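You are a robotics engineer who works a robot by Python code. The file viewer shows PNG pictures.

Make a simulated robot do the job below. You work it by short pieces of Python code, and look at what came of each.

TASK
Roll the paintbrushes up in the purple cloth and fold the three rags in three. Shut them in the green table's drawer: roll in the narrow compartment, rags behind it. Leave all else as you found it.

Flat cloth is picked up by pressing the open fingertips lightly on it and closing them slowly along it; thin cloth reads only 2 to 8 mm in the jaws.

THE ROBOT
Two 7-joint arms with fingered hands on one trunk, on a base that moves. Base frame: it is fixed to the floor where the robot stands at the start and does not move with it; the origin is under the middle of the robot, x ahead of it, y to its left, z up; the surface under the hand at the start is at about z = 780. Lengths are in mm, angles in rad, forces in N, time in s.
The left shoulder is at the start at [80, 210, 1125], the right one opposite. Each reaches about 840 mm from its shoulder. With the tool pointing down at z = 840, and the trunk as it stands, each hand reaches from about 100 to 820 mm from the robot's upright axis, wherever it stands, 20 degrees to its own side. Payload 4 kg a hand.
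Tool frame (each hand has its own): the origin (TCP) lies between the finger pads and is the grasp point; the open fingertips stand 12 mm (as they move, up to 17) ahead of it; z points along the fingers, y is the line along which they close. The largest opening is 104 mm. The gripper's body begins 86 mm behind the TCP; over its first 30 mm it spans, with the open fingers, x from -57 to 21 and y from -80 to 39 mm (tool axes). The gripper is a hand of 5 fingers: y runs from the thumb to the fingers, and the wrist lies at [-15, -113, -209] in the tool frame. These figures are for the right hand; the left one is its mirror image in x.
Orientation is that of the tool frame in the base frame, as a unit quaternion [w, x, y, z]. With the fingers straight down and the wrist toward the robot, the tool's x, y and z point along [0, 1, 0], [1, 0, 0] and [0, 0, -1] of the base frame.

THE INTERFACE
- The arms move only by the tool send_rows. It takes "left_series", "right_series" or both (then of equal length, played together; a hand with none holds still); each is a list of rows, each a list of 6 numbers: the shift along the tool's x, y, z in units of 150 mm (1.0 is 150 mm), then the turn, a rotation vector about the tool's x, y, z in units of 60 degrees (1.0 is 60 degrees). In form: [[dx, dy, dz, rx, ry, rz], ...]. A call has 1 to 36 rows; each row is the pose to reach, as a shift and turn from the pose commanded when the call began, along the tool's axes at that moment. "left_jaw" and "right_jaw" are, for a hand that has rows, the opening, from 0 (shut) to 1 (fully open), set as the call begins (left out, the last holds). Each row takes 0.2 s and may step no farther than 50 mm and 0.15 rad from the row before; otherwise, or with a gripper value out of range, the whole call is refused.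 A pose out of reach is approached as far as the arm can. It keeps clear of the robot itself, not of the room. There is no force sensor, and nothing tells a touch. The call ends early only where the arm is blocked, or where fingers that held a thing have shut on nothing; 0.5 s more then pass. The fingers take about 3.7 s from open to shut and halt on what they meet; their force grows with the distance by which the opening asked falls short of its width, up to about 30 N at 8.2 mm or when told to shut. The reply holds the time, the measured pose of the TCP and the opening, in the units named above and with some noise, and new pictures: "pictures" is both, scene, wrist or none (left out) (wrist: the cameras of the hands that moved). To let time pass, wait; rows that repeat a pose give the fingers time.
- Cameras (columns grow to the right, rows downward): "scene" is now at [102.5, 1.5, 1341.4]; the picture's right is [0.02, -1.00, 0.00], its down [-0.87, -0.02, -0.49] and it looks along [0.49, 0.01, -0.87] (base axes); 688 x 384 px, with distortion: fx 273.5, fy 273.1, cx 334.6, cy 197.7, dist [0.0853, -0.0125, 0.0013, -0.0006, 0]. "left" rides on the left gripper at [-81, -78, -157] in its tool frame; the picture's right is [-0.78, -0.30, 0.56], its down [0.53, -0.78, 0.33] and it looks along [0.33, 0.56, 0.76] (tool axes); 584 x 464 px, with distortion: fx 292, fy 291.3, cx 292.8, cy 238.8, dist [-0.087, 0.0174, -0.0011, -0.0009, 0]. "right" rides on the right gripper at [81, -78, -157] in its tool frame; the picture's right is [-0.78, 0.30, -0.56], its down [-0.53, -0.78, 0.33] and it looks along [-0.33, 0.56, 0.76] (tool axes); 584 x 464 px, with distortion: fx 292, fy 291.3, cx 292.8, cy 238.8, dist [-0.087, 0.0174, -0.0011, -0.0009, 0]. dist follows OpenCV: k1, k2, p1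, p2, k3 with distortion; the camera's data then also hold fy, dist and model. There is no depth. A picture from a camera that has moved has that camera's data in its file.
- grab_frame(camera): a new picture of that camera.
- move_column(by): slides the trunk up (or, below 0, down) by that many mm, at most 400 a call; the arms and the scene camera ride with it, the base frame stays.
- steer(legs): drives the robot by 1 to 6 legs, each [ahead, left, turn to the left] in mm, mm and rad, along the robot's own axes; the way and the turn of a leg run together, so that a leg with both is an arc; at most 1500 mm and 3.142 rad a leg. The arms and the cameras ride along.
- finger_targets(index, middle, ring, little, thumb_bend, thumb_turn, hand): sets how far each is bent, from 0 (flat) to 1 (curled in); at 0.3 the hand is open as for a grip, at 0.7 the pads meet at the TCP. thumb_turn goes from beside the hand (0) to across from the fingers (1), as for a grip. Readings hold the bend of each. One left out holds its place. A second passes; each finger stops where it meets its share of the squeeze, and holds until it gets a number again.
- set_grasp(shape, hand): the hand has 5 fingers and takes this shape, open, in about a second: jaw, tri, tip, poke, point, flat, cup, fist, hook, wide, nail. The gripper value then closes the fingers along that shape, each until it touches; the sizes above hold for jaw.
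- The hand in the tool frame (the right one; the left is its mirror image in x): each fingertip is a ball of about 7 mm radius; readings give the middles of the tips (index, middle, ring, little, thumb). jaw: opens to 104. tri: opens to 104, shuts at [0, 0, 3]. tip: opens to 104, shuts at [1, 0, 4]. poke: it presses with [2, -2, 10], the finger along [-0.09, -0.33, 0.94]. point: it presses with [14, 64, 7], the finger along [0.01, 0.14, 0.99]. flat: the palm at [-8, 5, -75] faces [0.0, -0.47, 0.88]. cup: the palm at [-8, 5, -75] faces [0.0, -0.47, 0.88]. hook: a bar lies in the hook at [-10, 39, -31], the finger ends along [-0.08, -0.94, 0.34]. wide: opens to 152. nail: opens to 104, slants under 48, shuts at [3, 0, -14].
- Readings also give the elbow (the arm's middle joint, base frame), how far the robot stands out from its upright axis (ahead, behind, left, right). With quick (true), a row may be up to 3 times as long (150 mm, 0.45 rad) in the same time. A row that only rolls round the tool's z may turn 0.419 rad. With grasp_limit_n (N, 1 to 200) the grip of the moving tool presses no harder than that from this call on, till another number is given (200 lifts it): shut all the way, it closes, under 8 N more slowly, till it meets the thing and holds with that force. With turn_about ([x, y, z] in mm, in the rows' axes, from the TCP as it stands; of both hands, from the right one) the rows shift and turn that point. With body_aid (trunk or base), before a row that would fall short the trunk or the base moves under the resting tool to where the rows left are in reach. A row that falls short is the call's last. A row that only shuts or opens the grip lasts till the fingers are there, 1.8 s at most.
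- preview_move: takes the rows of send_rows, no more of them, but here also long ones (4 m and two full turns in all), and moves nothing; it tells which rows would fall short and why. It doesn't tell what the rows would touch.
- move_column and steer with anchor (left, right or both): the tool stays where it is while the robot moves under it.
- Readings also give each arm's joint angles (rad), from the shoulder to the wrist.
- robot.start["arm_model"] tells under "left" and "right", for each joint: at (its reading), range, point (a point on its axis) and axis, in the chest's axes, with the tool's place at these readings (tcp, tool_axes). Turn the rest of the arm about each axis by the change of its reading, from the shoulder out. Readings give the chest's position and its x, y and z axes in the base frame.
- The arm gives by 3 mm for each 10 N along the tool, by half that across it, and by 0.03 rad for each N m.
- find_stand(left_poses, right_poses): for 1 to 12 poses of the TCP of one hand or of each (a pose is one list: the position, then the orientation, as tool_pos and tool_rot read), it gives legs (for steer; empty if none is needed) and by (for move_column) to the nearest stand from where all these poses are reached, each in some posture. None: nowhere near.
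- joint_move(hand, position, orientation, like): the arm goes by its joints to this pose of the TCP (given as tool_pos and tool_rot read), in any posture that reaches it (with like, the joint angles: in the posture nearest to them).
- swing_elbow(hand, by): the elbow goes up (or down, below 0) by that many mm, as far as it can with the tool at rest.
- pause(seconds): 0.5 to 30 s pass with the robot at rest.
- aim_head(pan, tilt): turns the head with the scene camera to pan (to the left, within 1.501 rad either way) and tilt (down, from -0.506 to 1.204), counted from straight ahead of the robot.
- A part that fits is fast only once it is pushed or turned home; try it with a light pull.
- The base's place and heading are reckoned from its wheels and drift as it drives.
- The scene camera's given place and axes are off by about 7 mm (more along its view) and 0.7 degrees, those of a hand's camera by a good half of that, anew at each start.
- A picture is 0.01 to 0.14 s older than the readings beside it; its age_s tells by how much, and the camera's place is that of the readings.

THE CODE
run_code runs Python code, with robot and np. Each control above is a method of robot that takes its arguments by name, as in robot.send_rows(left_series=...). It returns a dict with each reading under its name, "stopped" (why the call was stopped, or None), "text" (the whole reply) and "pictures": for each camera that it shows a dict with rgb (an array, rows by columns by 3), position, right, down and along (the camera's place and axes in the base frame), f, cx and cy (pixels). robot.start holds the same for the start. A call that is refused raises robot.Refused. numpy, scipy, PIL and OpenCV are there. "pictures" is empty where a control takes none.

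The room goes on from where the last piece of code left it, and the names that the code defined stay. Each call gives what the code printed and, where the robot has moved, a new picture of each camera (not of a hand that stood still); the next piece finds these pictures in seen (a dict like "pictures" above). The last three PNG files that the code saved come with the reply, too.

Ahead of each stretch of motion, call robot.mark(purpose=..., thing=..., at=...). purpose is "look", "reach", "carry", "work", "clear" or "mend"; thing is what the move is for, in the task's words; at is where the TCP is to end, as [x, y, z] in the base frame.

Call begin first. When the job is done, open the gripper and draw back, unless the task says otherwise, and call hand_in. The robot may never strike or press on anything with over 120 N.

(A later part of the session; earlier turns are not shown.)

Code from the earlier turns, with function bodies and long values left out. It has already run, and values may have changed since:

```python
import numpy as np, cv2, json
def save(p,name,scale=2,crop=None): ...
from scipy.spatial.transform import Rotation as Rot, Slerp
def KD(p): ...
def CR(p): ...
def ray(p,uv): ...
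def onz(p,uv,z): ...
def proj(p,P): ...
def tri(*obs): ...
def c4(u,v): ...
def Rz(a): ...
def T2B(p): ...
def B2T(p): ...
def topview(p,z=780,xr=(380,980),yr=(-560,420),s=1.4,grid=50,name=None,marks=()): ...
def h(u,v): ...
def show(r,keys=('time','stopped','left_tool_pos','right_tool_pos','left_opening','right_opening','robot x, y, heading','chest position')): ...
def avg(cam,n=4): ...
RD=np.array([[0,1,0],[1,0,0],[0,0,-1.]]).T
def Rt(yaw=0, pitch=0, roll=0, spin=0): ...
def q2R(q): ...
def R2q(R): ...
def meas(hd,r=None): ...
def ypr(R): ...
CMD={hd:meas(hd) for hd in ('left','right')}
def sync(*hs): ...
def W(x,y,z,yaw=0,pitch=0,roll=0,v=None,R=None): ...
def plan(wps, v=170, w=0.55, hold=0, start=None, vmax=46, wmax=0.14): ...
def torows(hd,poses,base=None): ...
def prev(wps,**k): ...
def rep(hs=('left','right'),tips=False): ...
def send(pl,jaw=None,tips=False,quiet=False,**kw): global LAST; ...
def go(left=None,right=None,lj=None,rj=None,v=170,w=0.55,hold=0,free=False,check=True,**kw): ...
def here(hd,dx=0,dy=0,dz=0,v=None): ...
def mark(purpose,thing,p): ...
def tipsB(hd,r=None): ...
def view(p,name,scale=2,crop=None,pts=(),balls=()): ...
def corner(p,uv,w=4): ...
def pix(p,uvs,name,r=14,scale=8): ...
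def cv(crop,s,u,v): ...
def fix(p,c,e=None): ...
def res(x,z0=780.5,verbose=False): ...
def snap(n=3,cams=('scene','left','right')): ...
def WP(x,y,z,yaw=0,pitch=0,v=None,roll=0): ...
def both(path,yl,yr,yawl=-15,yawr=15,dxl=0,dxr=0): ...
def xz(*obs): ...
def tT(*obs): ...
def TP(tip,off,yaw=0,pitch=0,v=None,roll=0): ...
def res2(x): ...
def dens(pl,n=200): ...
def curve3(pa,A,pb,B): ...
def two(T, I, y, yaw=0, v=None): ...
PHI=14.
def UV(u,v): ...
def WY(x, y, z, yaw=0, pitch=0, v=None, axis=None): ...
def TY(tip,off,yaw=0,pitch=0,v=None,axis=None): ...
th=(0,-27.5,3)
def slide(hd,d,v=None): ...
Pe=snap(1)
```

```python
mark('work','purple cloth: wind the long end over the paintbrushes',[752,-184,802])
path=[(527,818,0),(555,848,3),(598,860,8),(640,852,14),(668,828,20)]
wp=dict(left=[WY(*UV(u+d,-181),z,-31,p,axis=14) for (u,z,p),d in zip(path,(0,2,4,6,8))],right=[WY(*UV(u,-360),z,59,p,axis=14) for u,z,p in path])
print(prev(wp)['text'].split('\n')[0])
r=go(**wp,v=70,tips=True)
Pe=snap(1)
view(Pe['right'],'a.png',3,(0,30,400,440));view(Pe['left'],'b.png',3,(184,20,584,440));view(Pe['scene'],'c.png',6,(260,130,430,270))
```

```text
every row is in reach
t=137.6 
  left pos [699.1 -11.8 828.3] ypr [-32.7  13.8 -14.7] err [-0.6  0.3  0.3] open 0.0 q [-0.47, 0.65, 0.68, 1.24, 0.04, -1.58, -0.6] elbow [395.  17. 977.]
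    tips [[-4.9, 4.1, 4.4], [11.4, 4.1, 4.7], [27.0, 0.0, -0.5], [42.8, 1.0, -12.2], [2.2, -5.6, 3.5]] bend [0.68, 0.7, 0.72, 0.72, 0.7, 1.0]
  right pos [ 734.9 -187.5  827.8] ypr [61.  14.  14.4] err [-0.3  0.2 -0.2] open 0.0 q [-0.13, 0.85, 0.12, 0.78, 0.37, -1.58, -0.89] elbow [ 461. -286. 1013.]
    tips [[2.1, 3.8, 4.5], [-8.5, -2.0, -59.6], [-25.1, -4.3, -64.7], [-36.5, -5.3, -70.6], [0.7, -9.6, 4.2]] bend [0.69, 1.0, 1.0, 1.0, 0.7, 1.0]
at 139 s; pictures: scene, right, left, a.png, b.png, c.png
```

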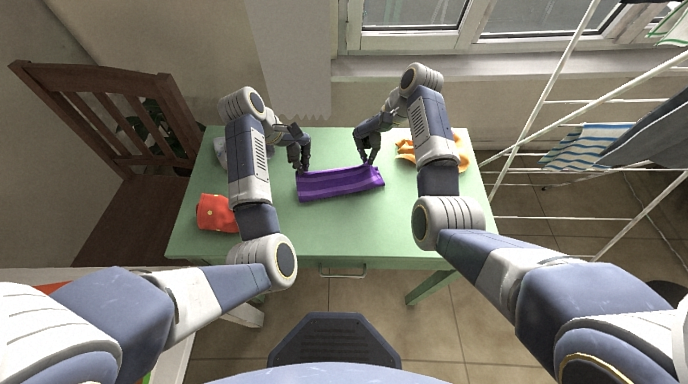

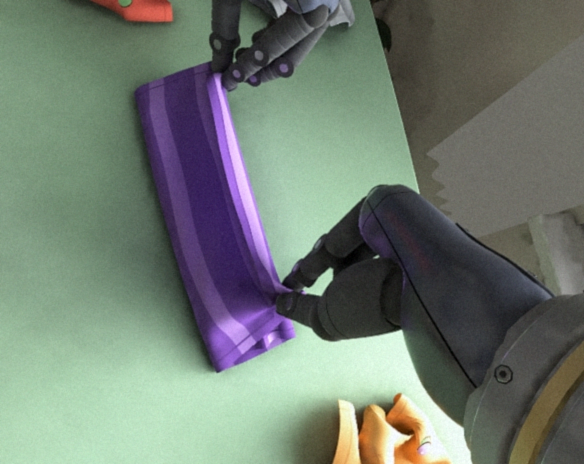

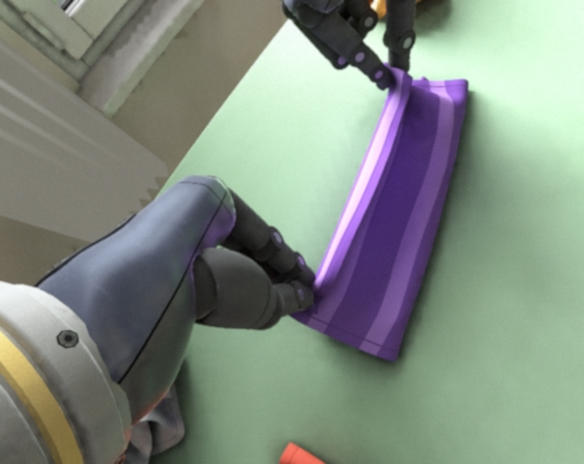

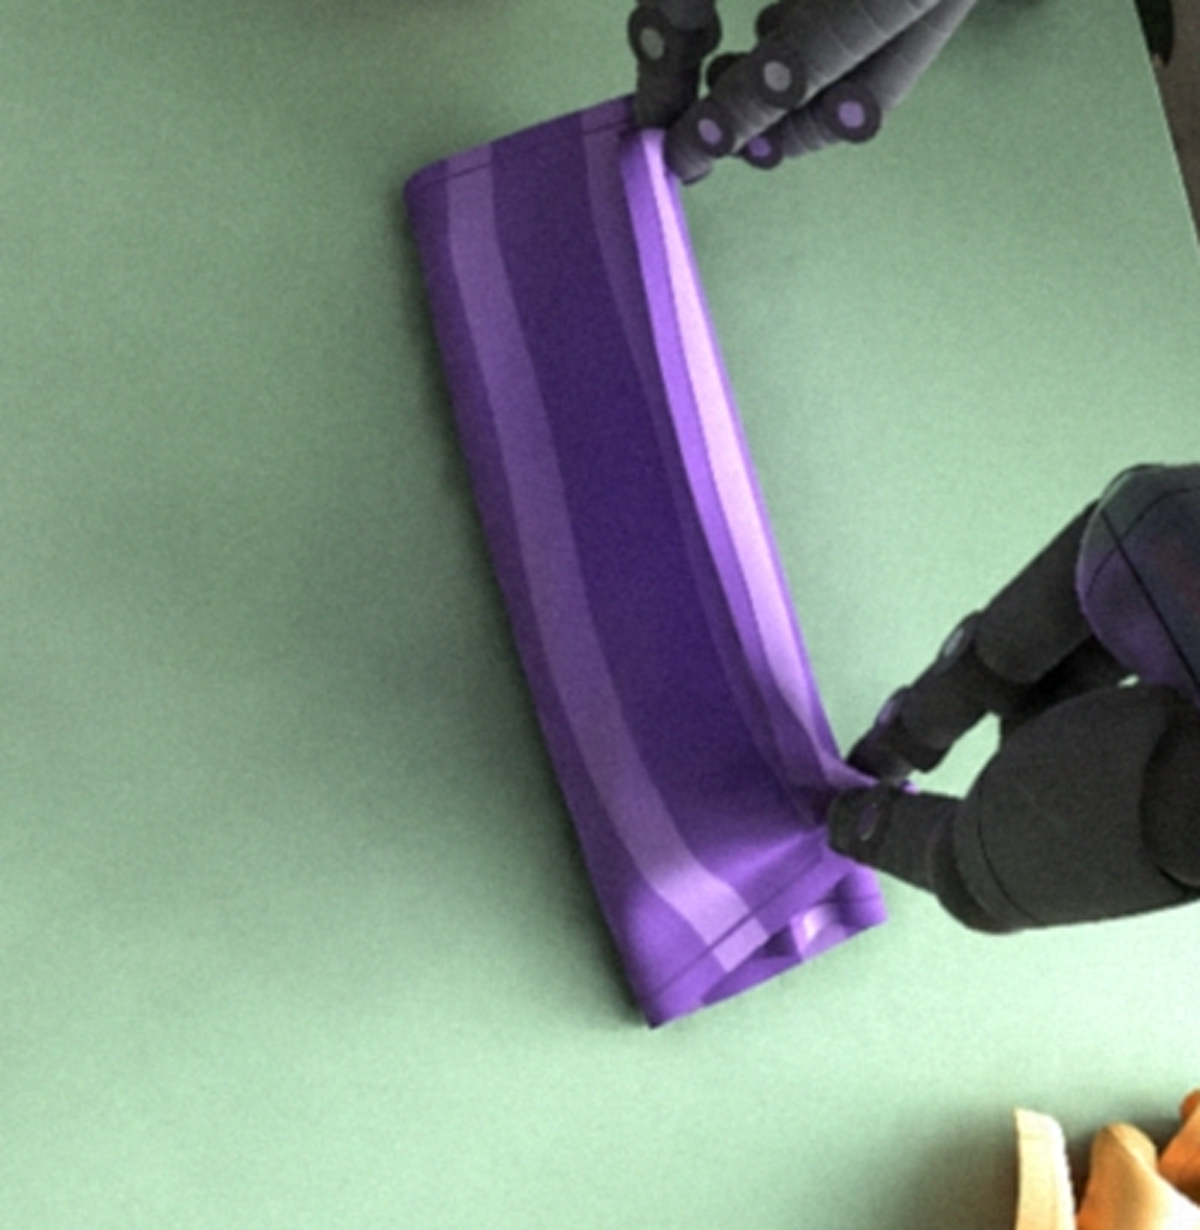

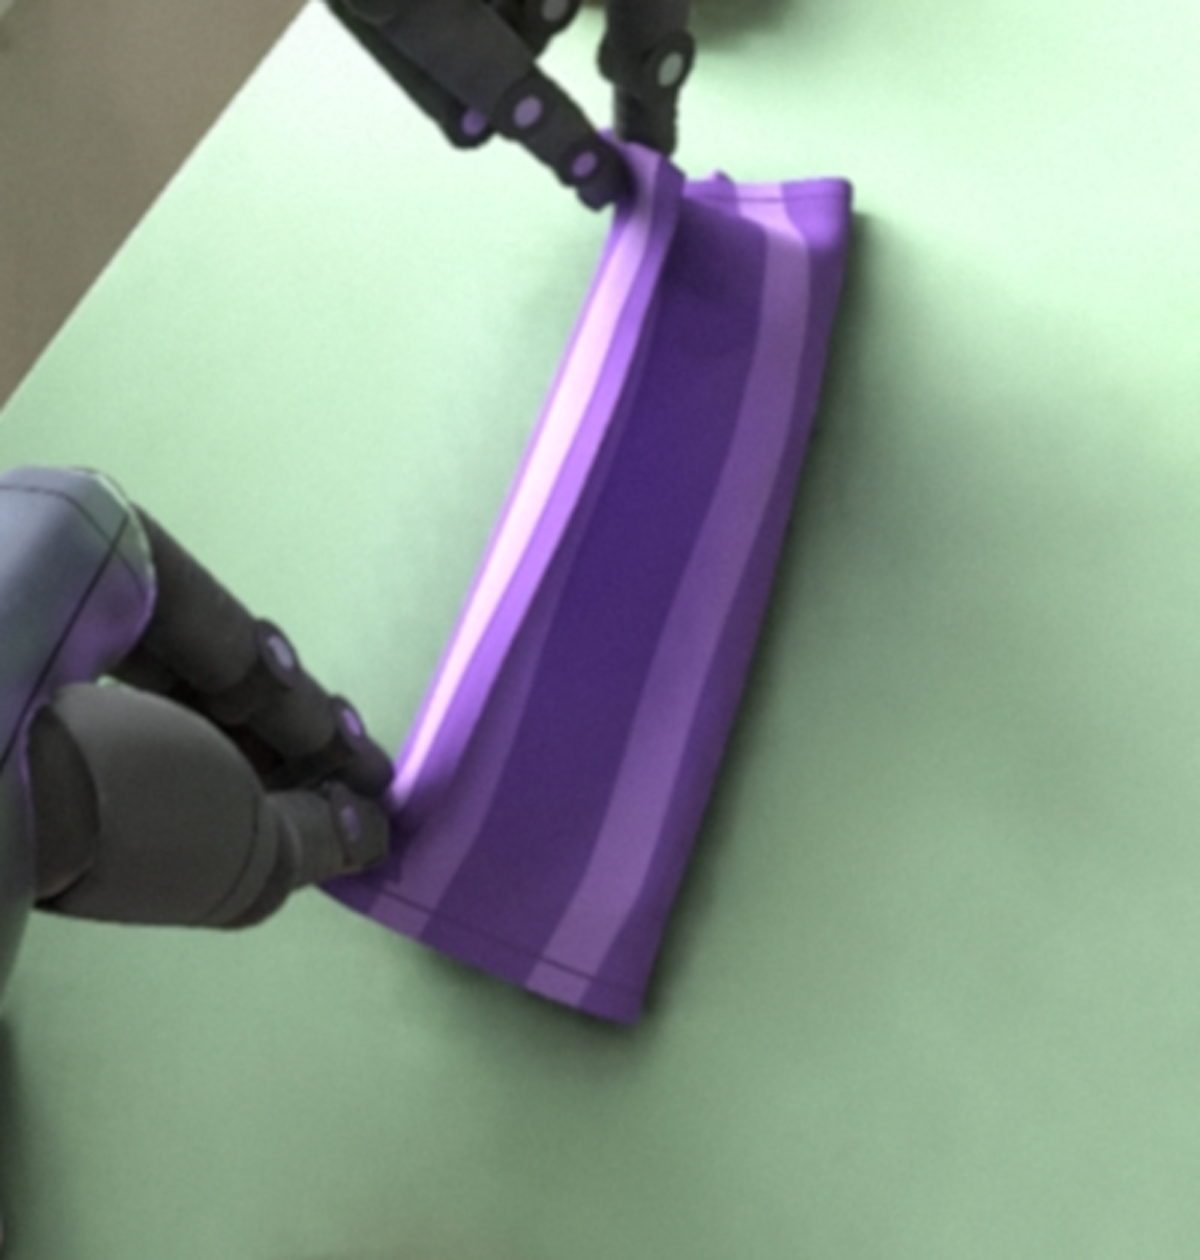

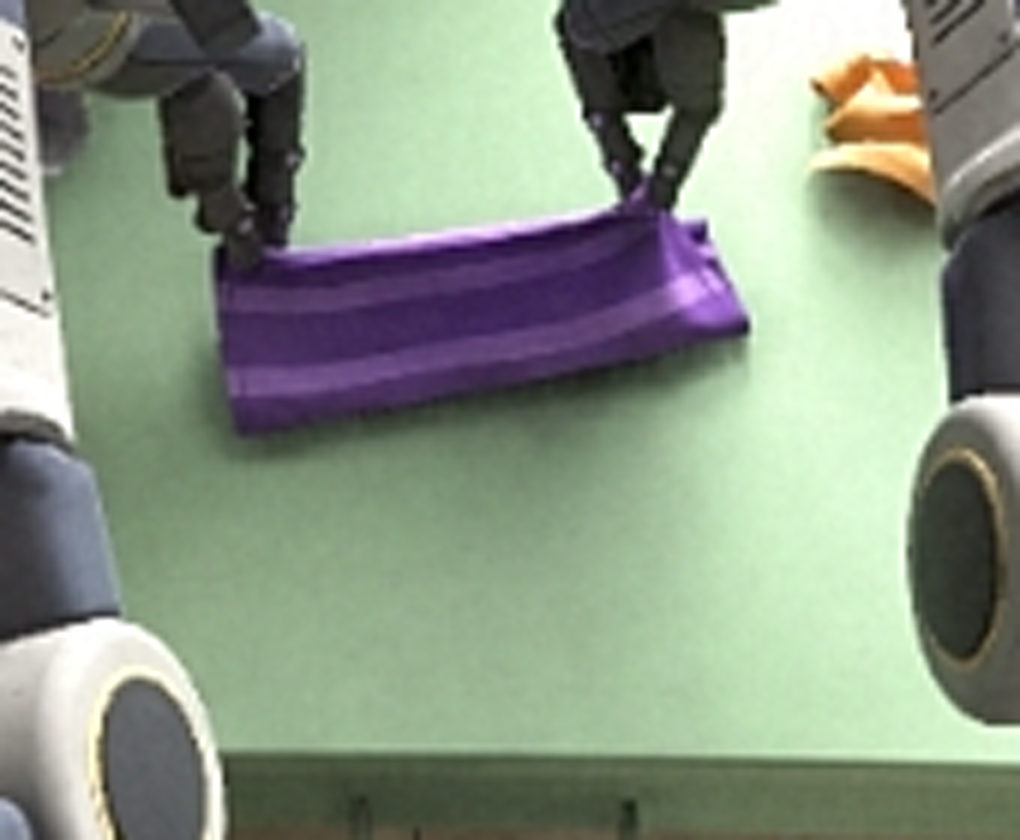

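```python
def toUV(P): a=np.radians(PHI); return np.array([P[0]*np.cos(a)+P[1]*np.sin(a),-P[0]*np.sin(a)+P[1]*np.cos(a),P[2]])
fr=view(Pe['right'],'a.png',3,(0,30,400,440));fl=view(Pe['left'],'b.png',3,(184,20,584,440));fs=view(Pe['scene'],'c.png',6,(260,130,430,270))
r_,l_,s_=Pe['right'],Pe['left'],Pe['scene']
print('near fold L',toUV(tT((r_,fr(405,190)),(l_,fl(637,1022)),(s_,fs(240,432)))[0]))
print('near fold R',toUV(tT((r_,fr(655,1026)),(l_,fl(850,182)),(s_,fs(749,330)))[0]))
print('far R',toUV(tT((r_,fr(884,917)),(s_,fs(705,222)))[0]))
for u in ((440,380),(490,600),(560,800)): print(toUV(B2T(onz(r_,fr(*u),788))))
_=topview(Pe['right'],z=788,xr=(560,800),yr=(-300,40),s=3.5,grid=20,name='a.png')
import os; os.remove('b.png'); os.remove('c.png')
```

```text
near fold L [ 602.  -155.4  787.6]
near fold R [ 604.9 -397.   785.3]
far R [ 667.1 -393.6  786.3]
[ 598.3 -218.6  788. ]
[ 596.1 -282.5  788. ]
[ 598.9 -336.9  788. ]
at 139 s; pictures: a.png
```

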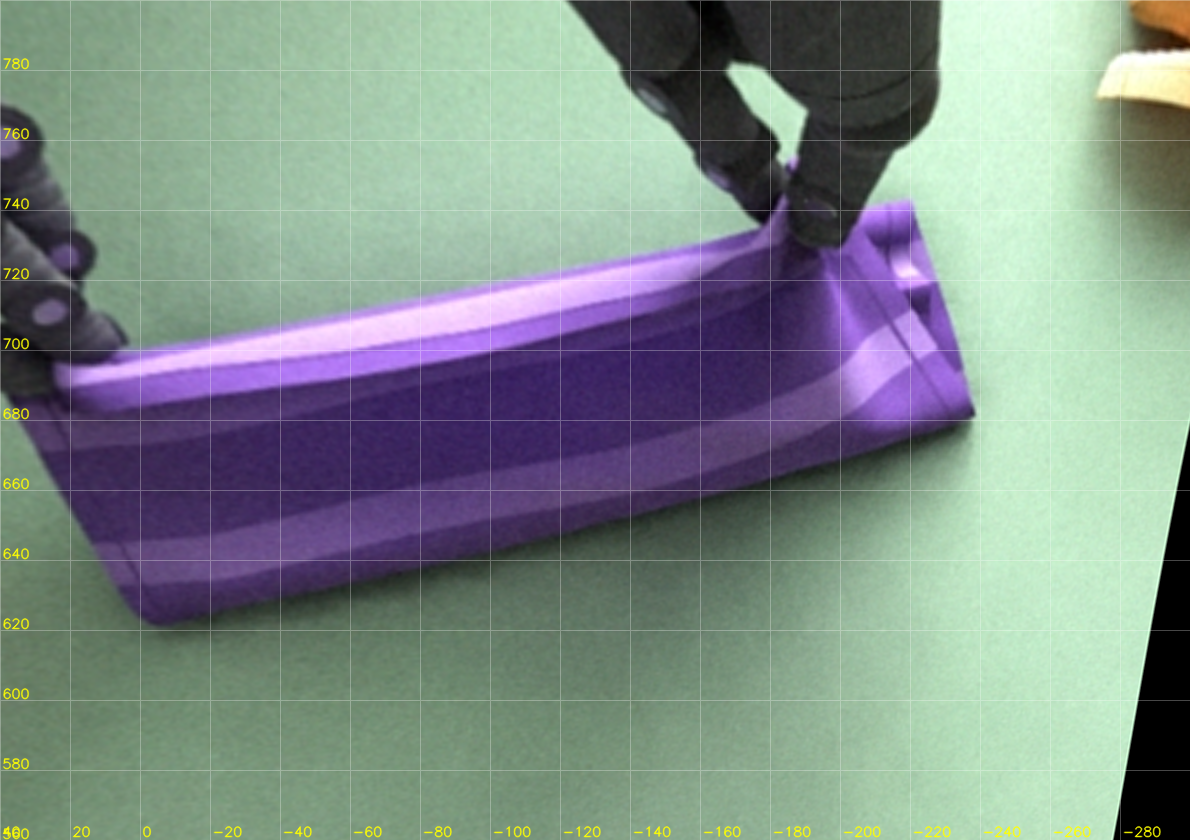

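```python
path=[(690,832,20),(698,818,20),(699,801,18)]
wp=dict(left=[WY(*UV(u+6,-180),z,-31,p,axis=14) for u,z,p in path],right=[WY(*UV(u,-362),z,59,p,axis=14) for u,z,p in path])
print(prev(wp)['text'].split('\n')[0])
r=go(**wp,v=35,tips=True)
Pe=snap(1)
fr=view(Pe['right'],'b.png',3,(0,30,400,440));fl=view(Pe['left'],'c.png',3,(184,20,584,440))
_=topview(Pe['right'],z=790,xr=(580,820),yr=(-300,40),s=3.5,grid=20,name='a.png')
```

```text
every row is in reach
t=141.2 
  left pos [727.9  -4.2 800.4] ypr [-32.5  12.6 -13.3] err [ 0.3 -0.1 -0.6] open 0.0 q [-0.4, 0.69, 0.66, 1.07, 0.03, -1.45, -0.66] elbow [410.  24. 983.]
    tips [[-4.9, 4.1, 4.4], [11.4, 4.1, 4.7], [27.0, 0.0, -0.5], [42.8, 1.0, -12.2], [2.2, -5.6, 3.5]] bend [0.68, 0.7, 0.72, 0.72, 0.7, 1.0]
  right pos [ 766.4 -181.7  800.7] ypr [60.6 12.8 13.1] err [ 0.5  0.4 -0.3] open 0.0 q [-0.11, 0.97, 0.12, 0.49, 0.38, -1.39, -0.97] elbow [ 485. -286. 1038.]
    tips [[2.1, 3.8, 4.5], [-8.5, -2.0, -59.6], [-25.1, -4.3, -64.7], [-36.5, -5.3, -70.6], [0.7, -9.6, 4.2]] bend [0.69, 1.0, 1.0, 1.0, 0.7, 1.0]
at 143 s; pictures: scene, right, left, b.png, c.png, a.png
```

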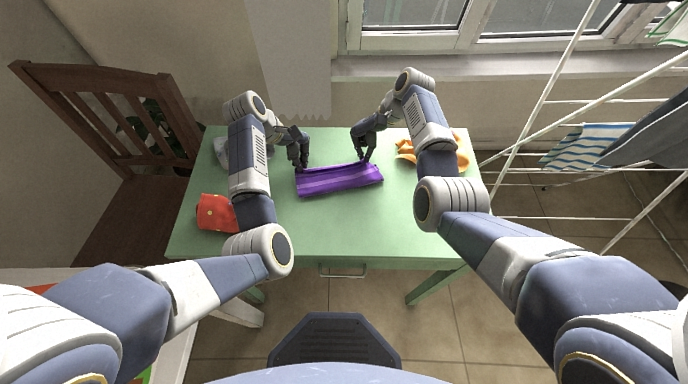

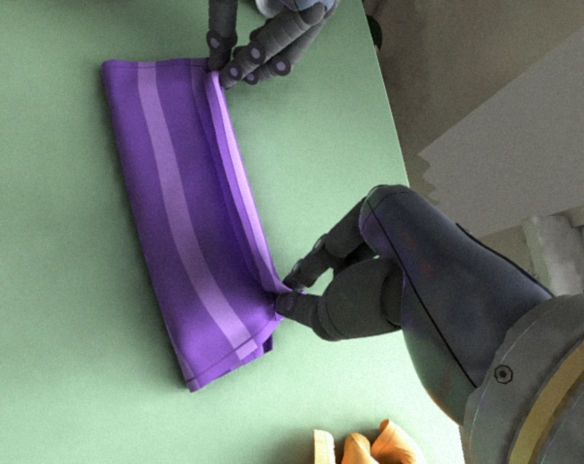

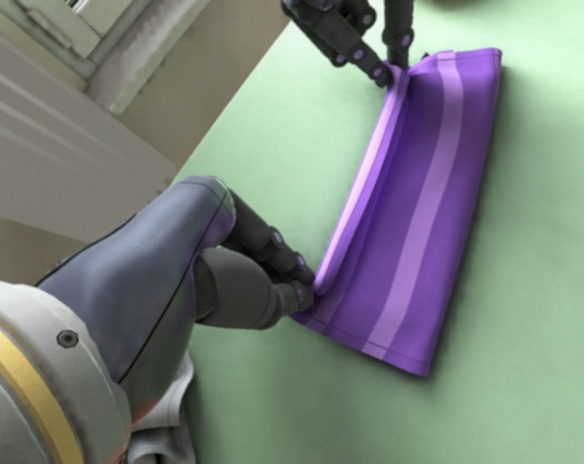

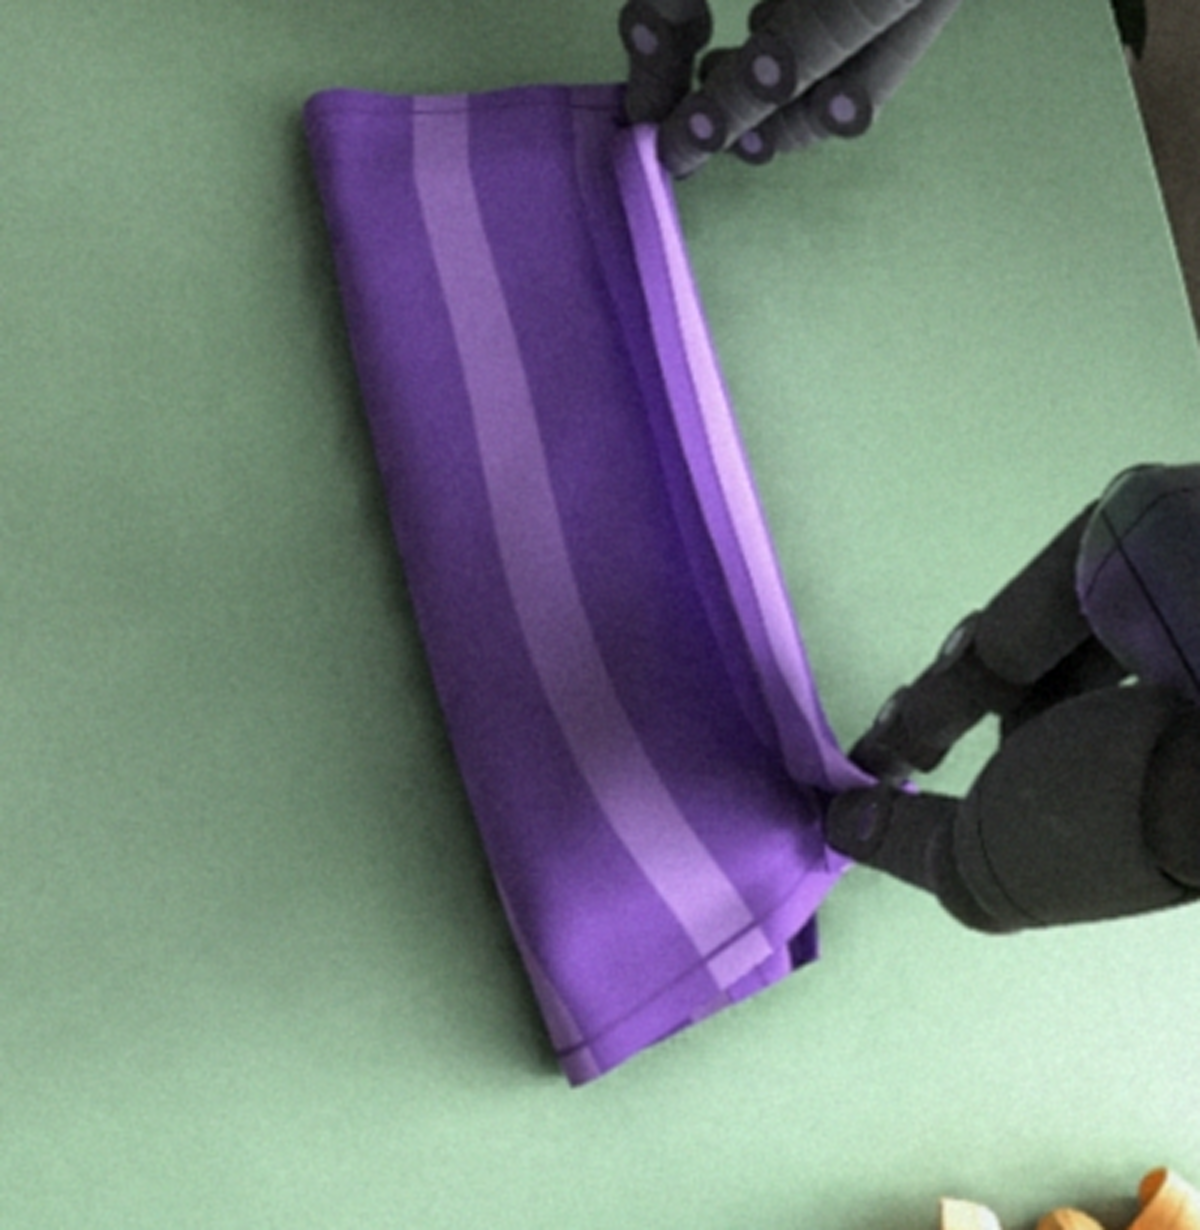

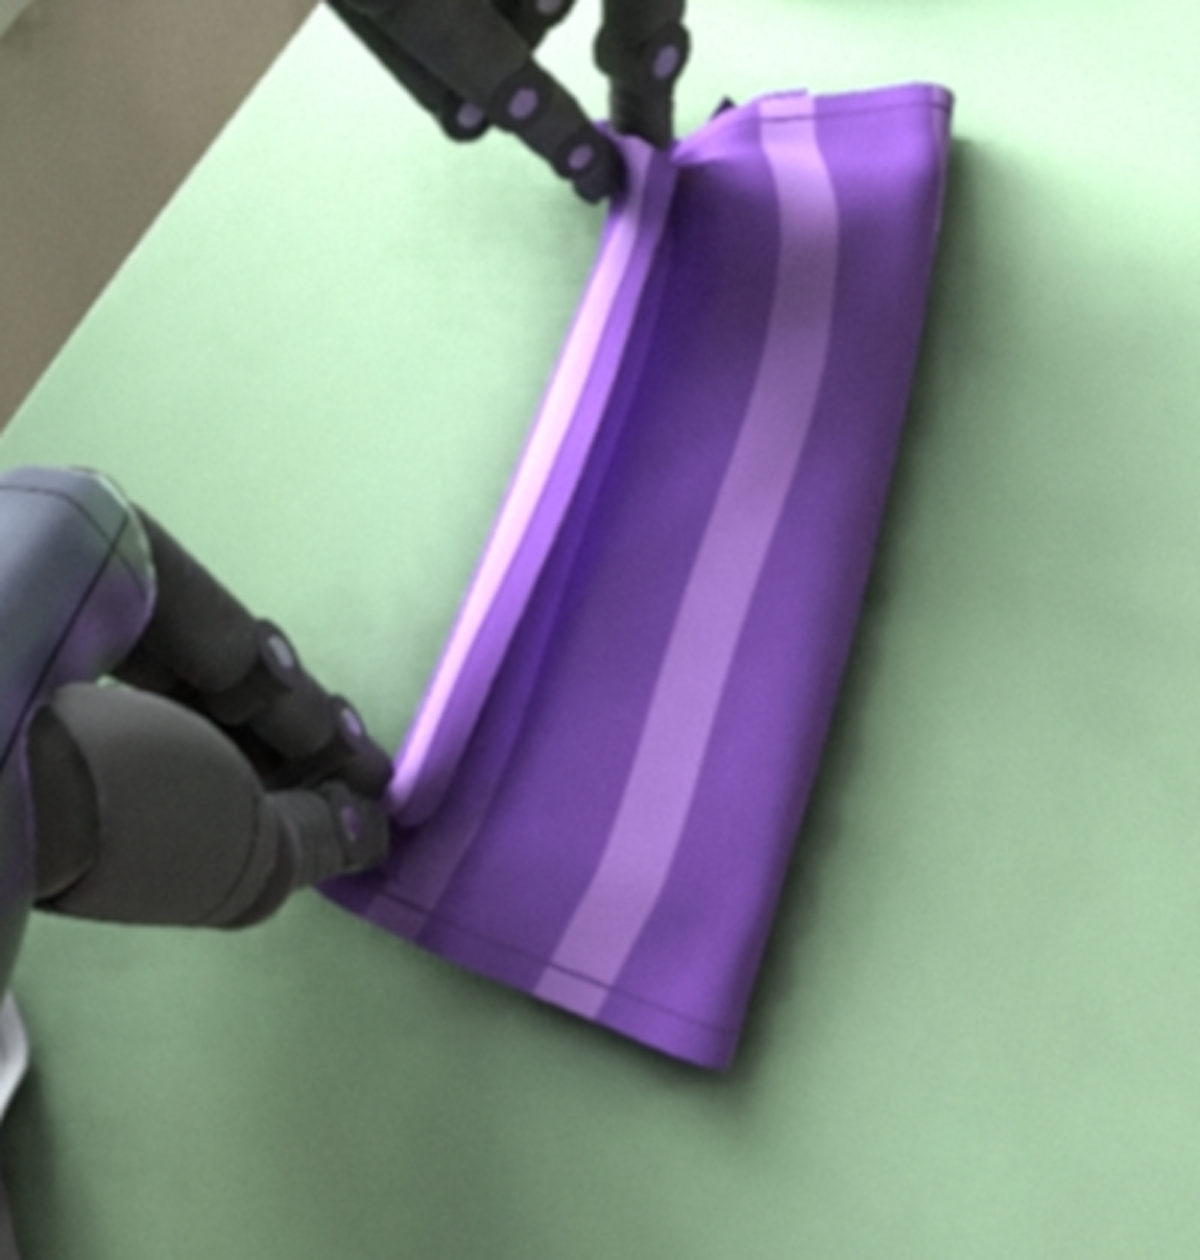

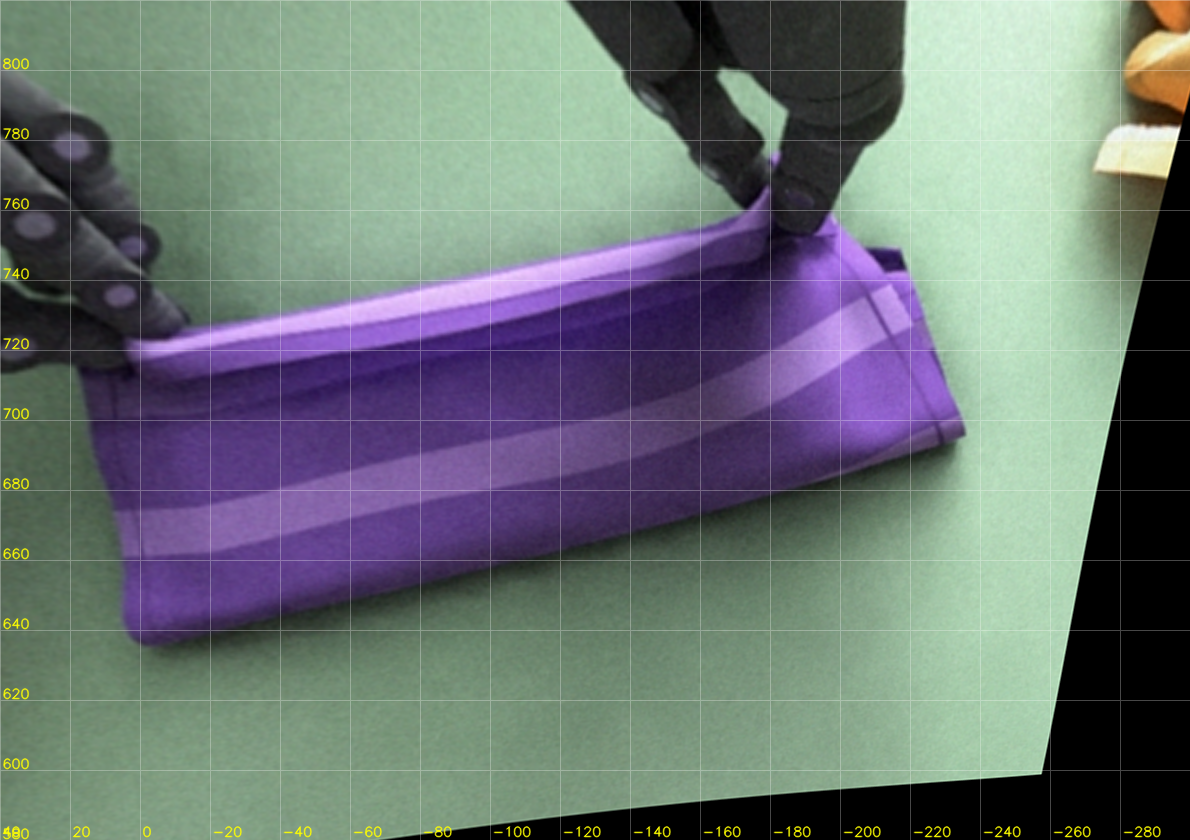

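```python
mark('work','purple cloth: stroke the hem flat',[830,-172,794])
r=go(left=[here('left')],right=[here('right')],lj=24,rj=24,hold=1,tips=True)
Pf=snap(1,('right','left'))
th=(0,-19.5,3)
print(toUV(B2T(tipsB('left')[4])),toUV(B2T(tipsB('right')[4])))
view(Pf['right'],'b.png',3,(0,30,400,440));view(Pf['left'],'c.png',3,(184,20,584,440))
```

```text
t=145.7 
  left pos [727.7  -3.9 800.5] ypr [-32.5  12.6 -13.3] err [ 0.1  0.2 -0.5] open 25.5 q [-0.4, 0.69, 0.66, 1.07, 0.03, -1.45, -0.66] elbow [410.  24. 983.]
    tips [[-6.6, 18.9, 4.4], [10.8, 19.2, 3.6], [28.3, 20.5, -0.2], [42.9, 21.7, -11.0], [-0.4, -20.0, 3.2]] bend [0.61, 0.61, 0.61, 0.61, 0.6, 1.0]
  right pos [ 765.1 -181.5  800. ] ypr [60.8 12.8 13.2] err [-0.8  0.6 -1. ] open 19.8 q [-0.12, 0.96, 0.12, 0.5, 0.38, -1.39, -0.97] elbow [ 483. -287. 1037.]
    tips [[0.1, 17.3, 3.0], [-7.8, -4.8, -50.5], [-24.9, -7.0, -59.3], [-36.1, -7.9, -65.3], [-0.3, -15.8, 2.9]] bend [0.62, 0.95, 0.98, 0.99, 0.62, 1.0]
[ 690.5 -166.   801.9] [ 687.2 -372.6  800.7]
at 146 s; pictures: scene, right, left, b.png, c.png
```

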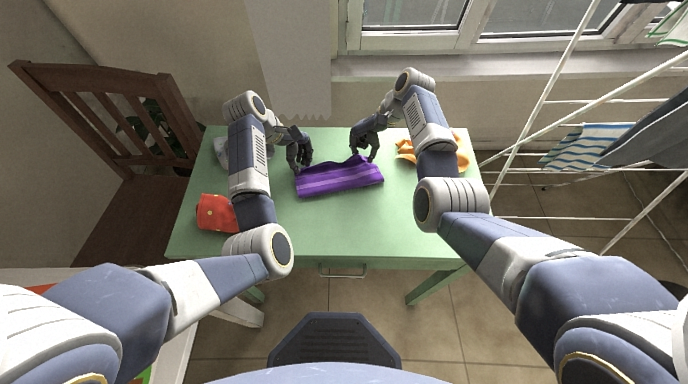

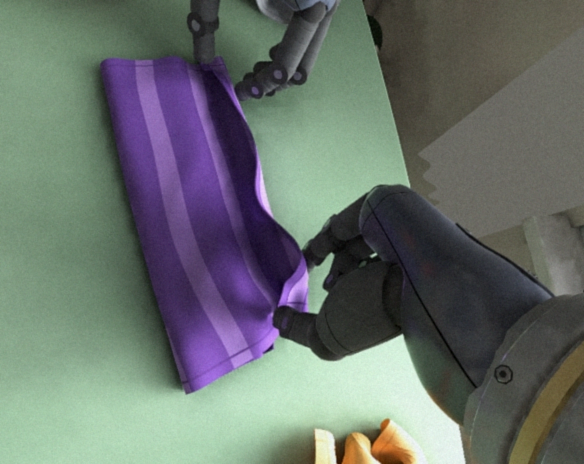

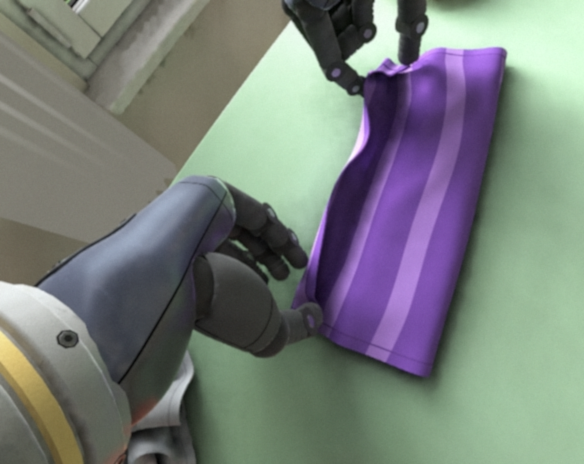

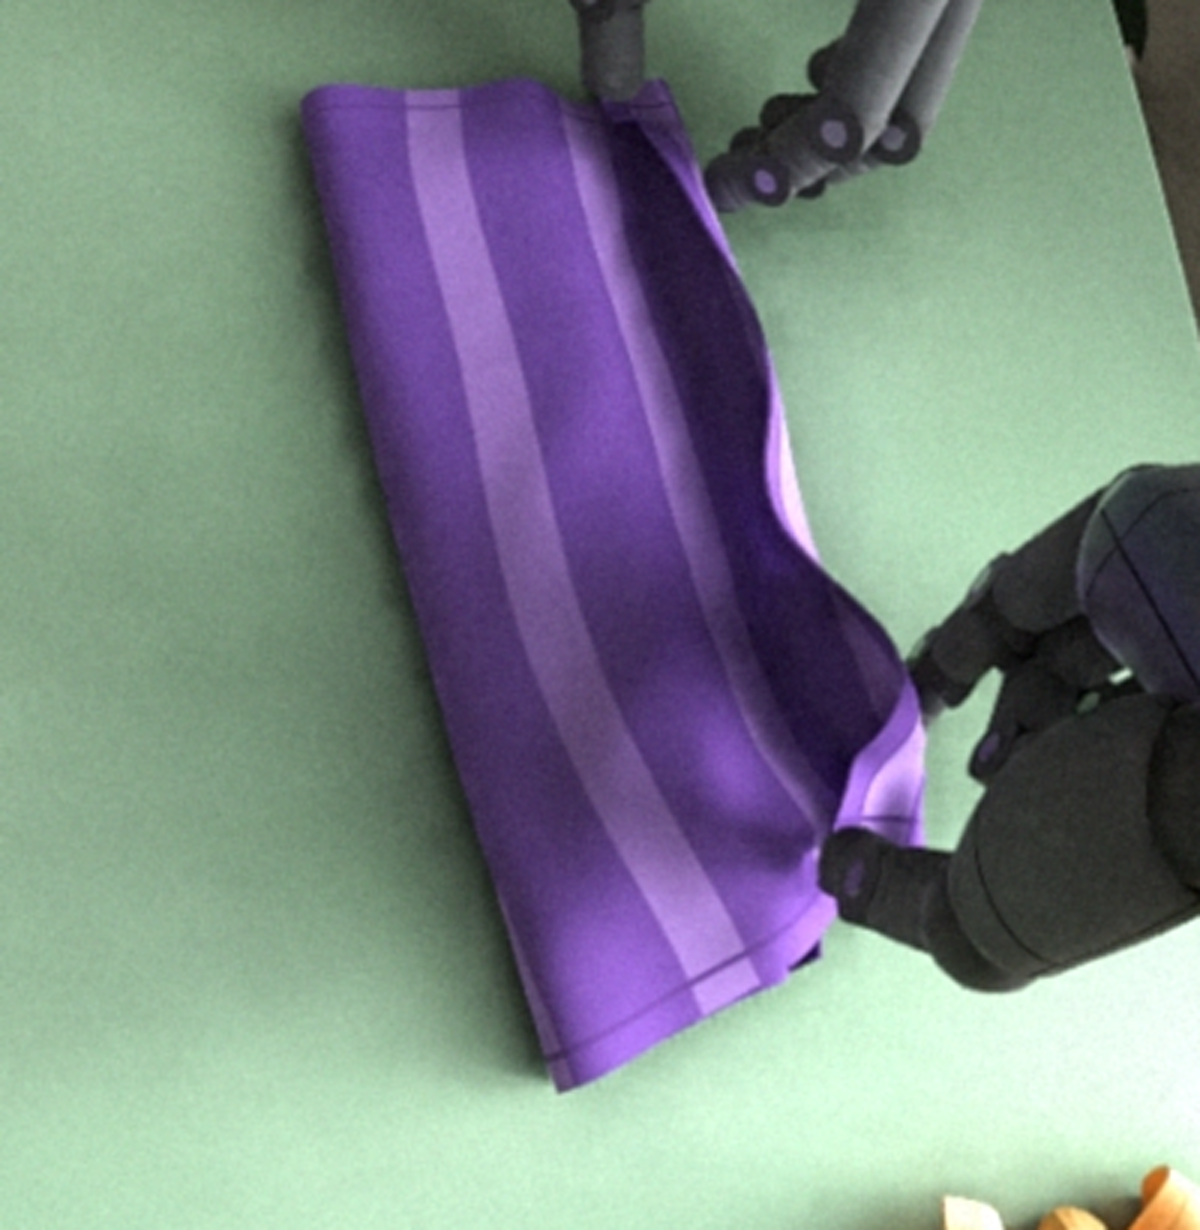

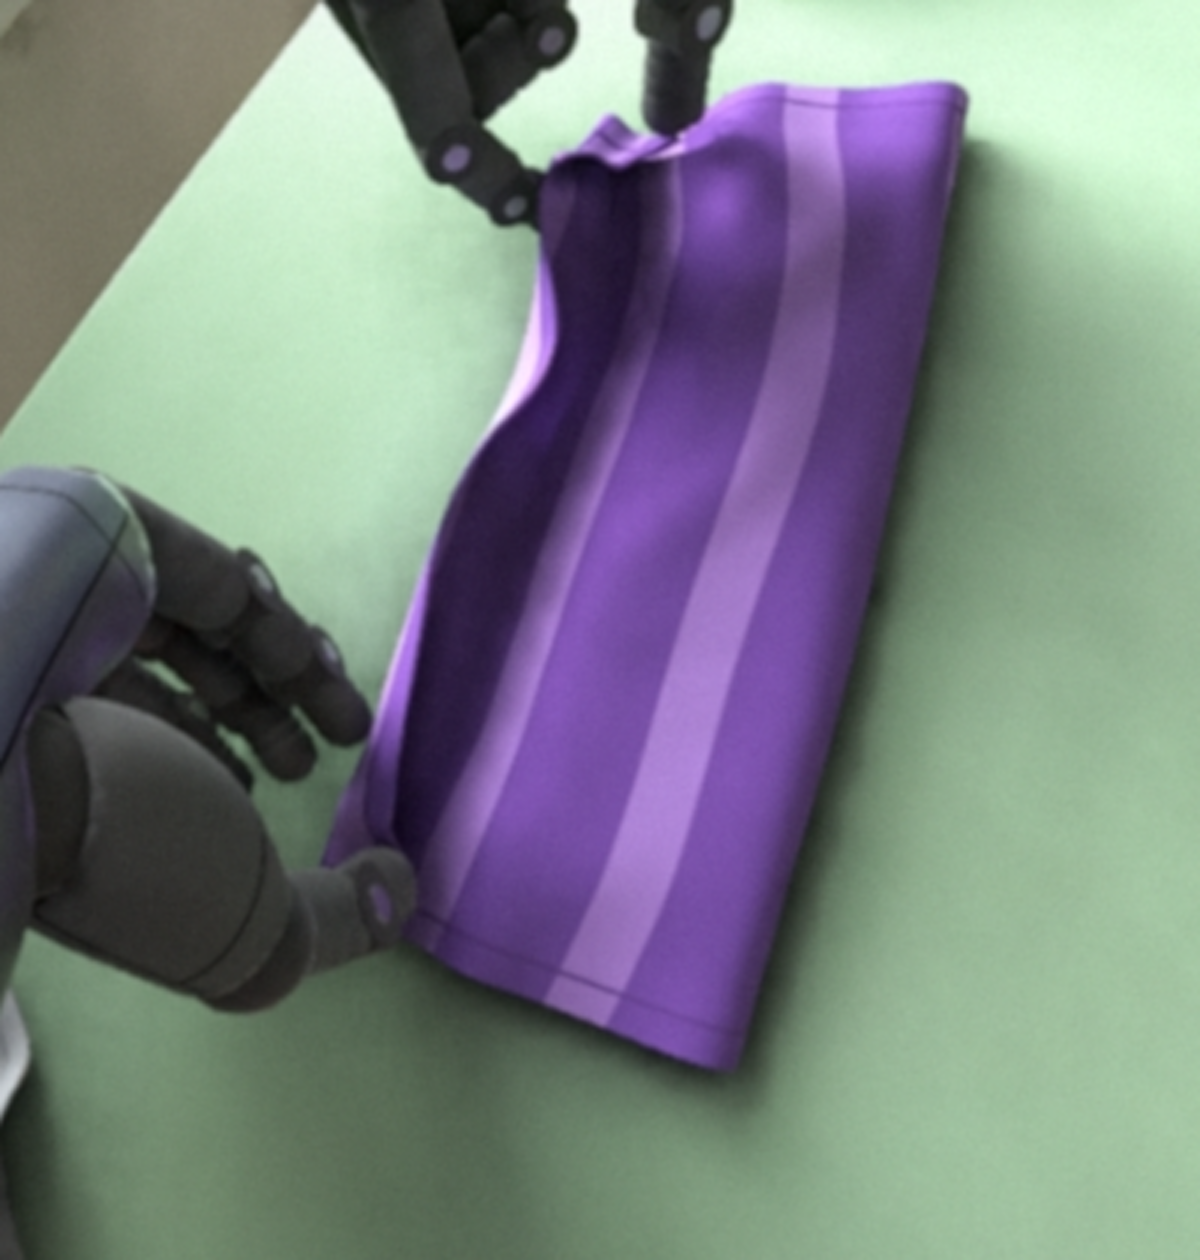

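```python
thR=(0,-16,3)
L=[TY((*UV(u,v),z),th,-31,p,axis=14) for u,v,z,p in [(691,-177,800,12),(710,-180,793,3),(745,-178,790.5,-3),(752,-176,812,-5)]]
R=[TY((*UV(u,v),z),thR,59,p,axis=14) for u,v,z,p in [(688,-359,800,12),(708,-355,793,3),(743,-357,790.5,-3),(748,-360,812,-5)]]
print(prev(dict(left=L,right=R))['text'].split('\n')[0])
r=go(left=L,right=R,v=45,free=True)
Pe=snap(1)
fr=view(Pe['right'],'b.png',3,(0,30,400,464));fl=view(Pe['left'],'c.png',3,(184,20,584,464))
_=topview(Pe['right'],z=786,xr=(600,840),yr=(-300,40),s=3.5,grid=20,name='a.png')
```

```text
every row is in reach
t=148.6 
  left pos [788.5   1.5 816.5] ypr [-31.   -3.7   3.4] err [-0.1  0.5  0.3] open 25.5 q [-0.47, 0.61, 0.65, 1.18, 0.08, -1.1, -0.78] elbow [385.  22. 969.]
  right pos [ 819.2 -154.6  815.1] ypr [59.2 -3.5 -3.2] err [-1.6  0.1 -0.9] open 25.8 q [-0.16, 0.83, 0.16, 0.73, 0.48, -1.14, -1.13] elbow [ 454. -280. 1006.]
at 149 s; pictures: scene, right, left, b.png, c.png, a.png
```

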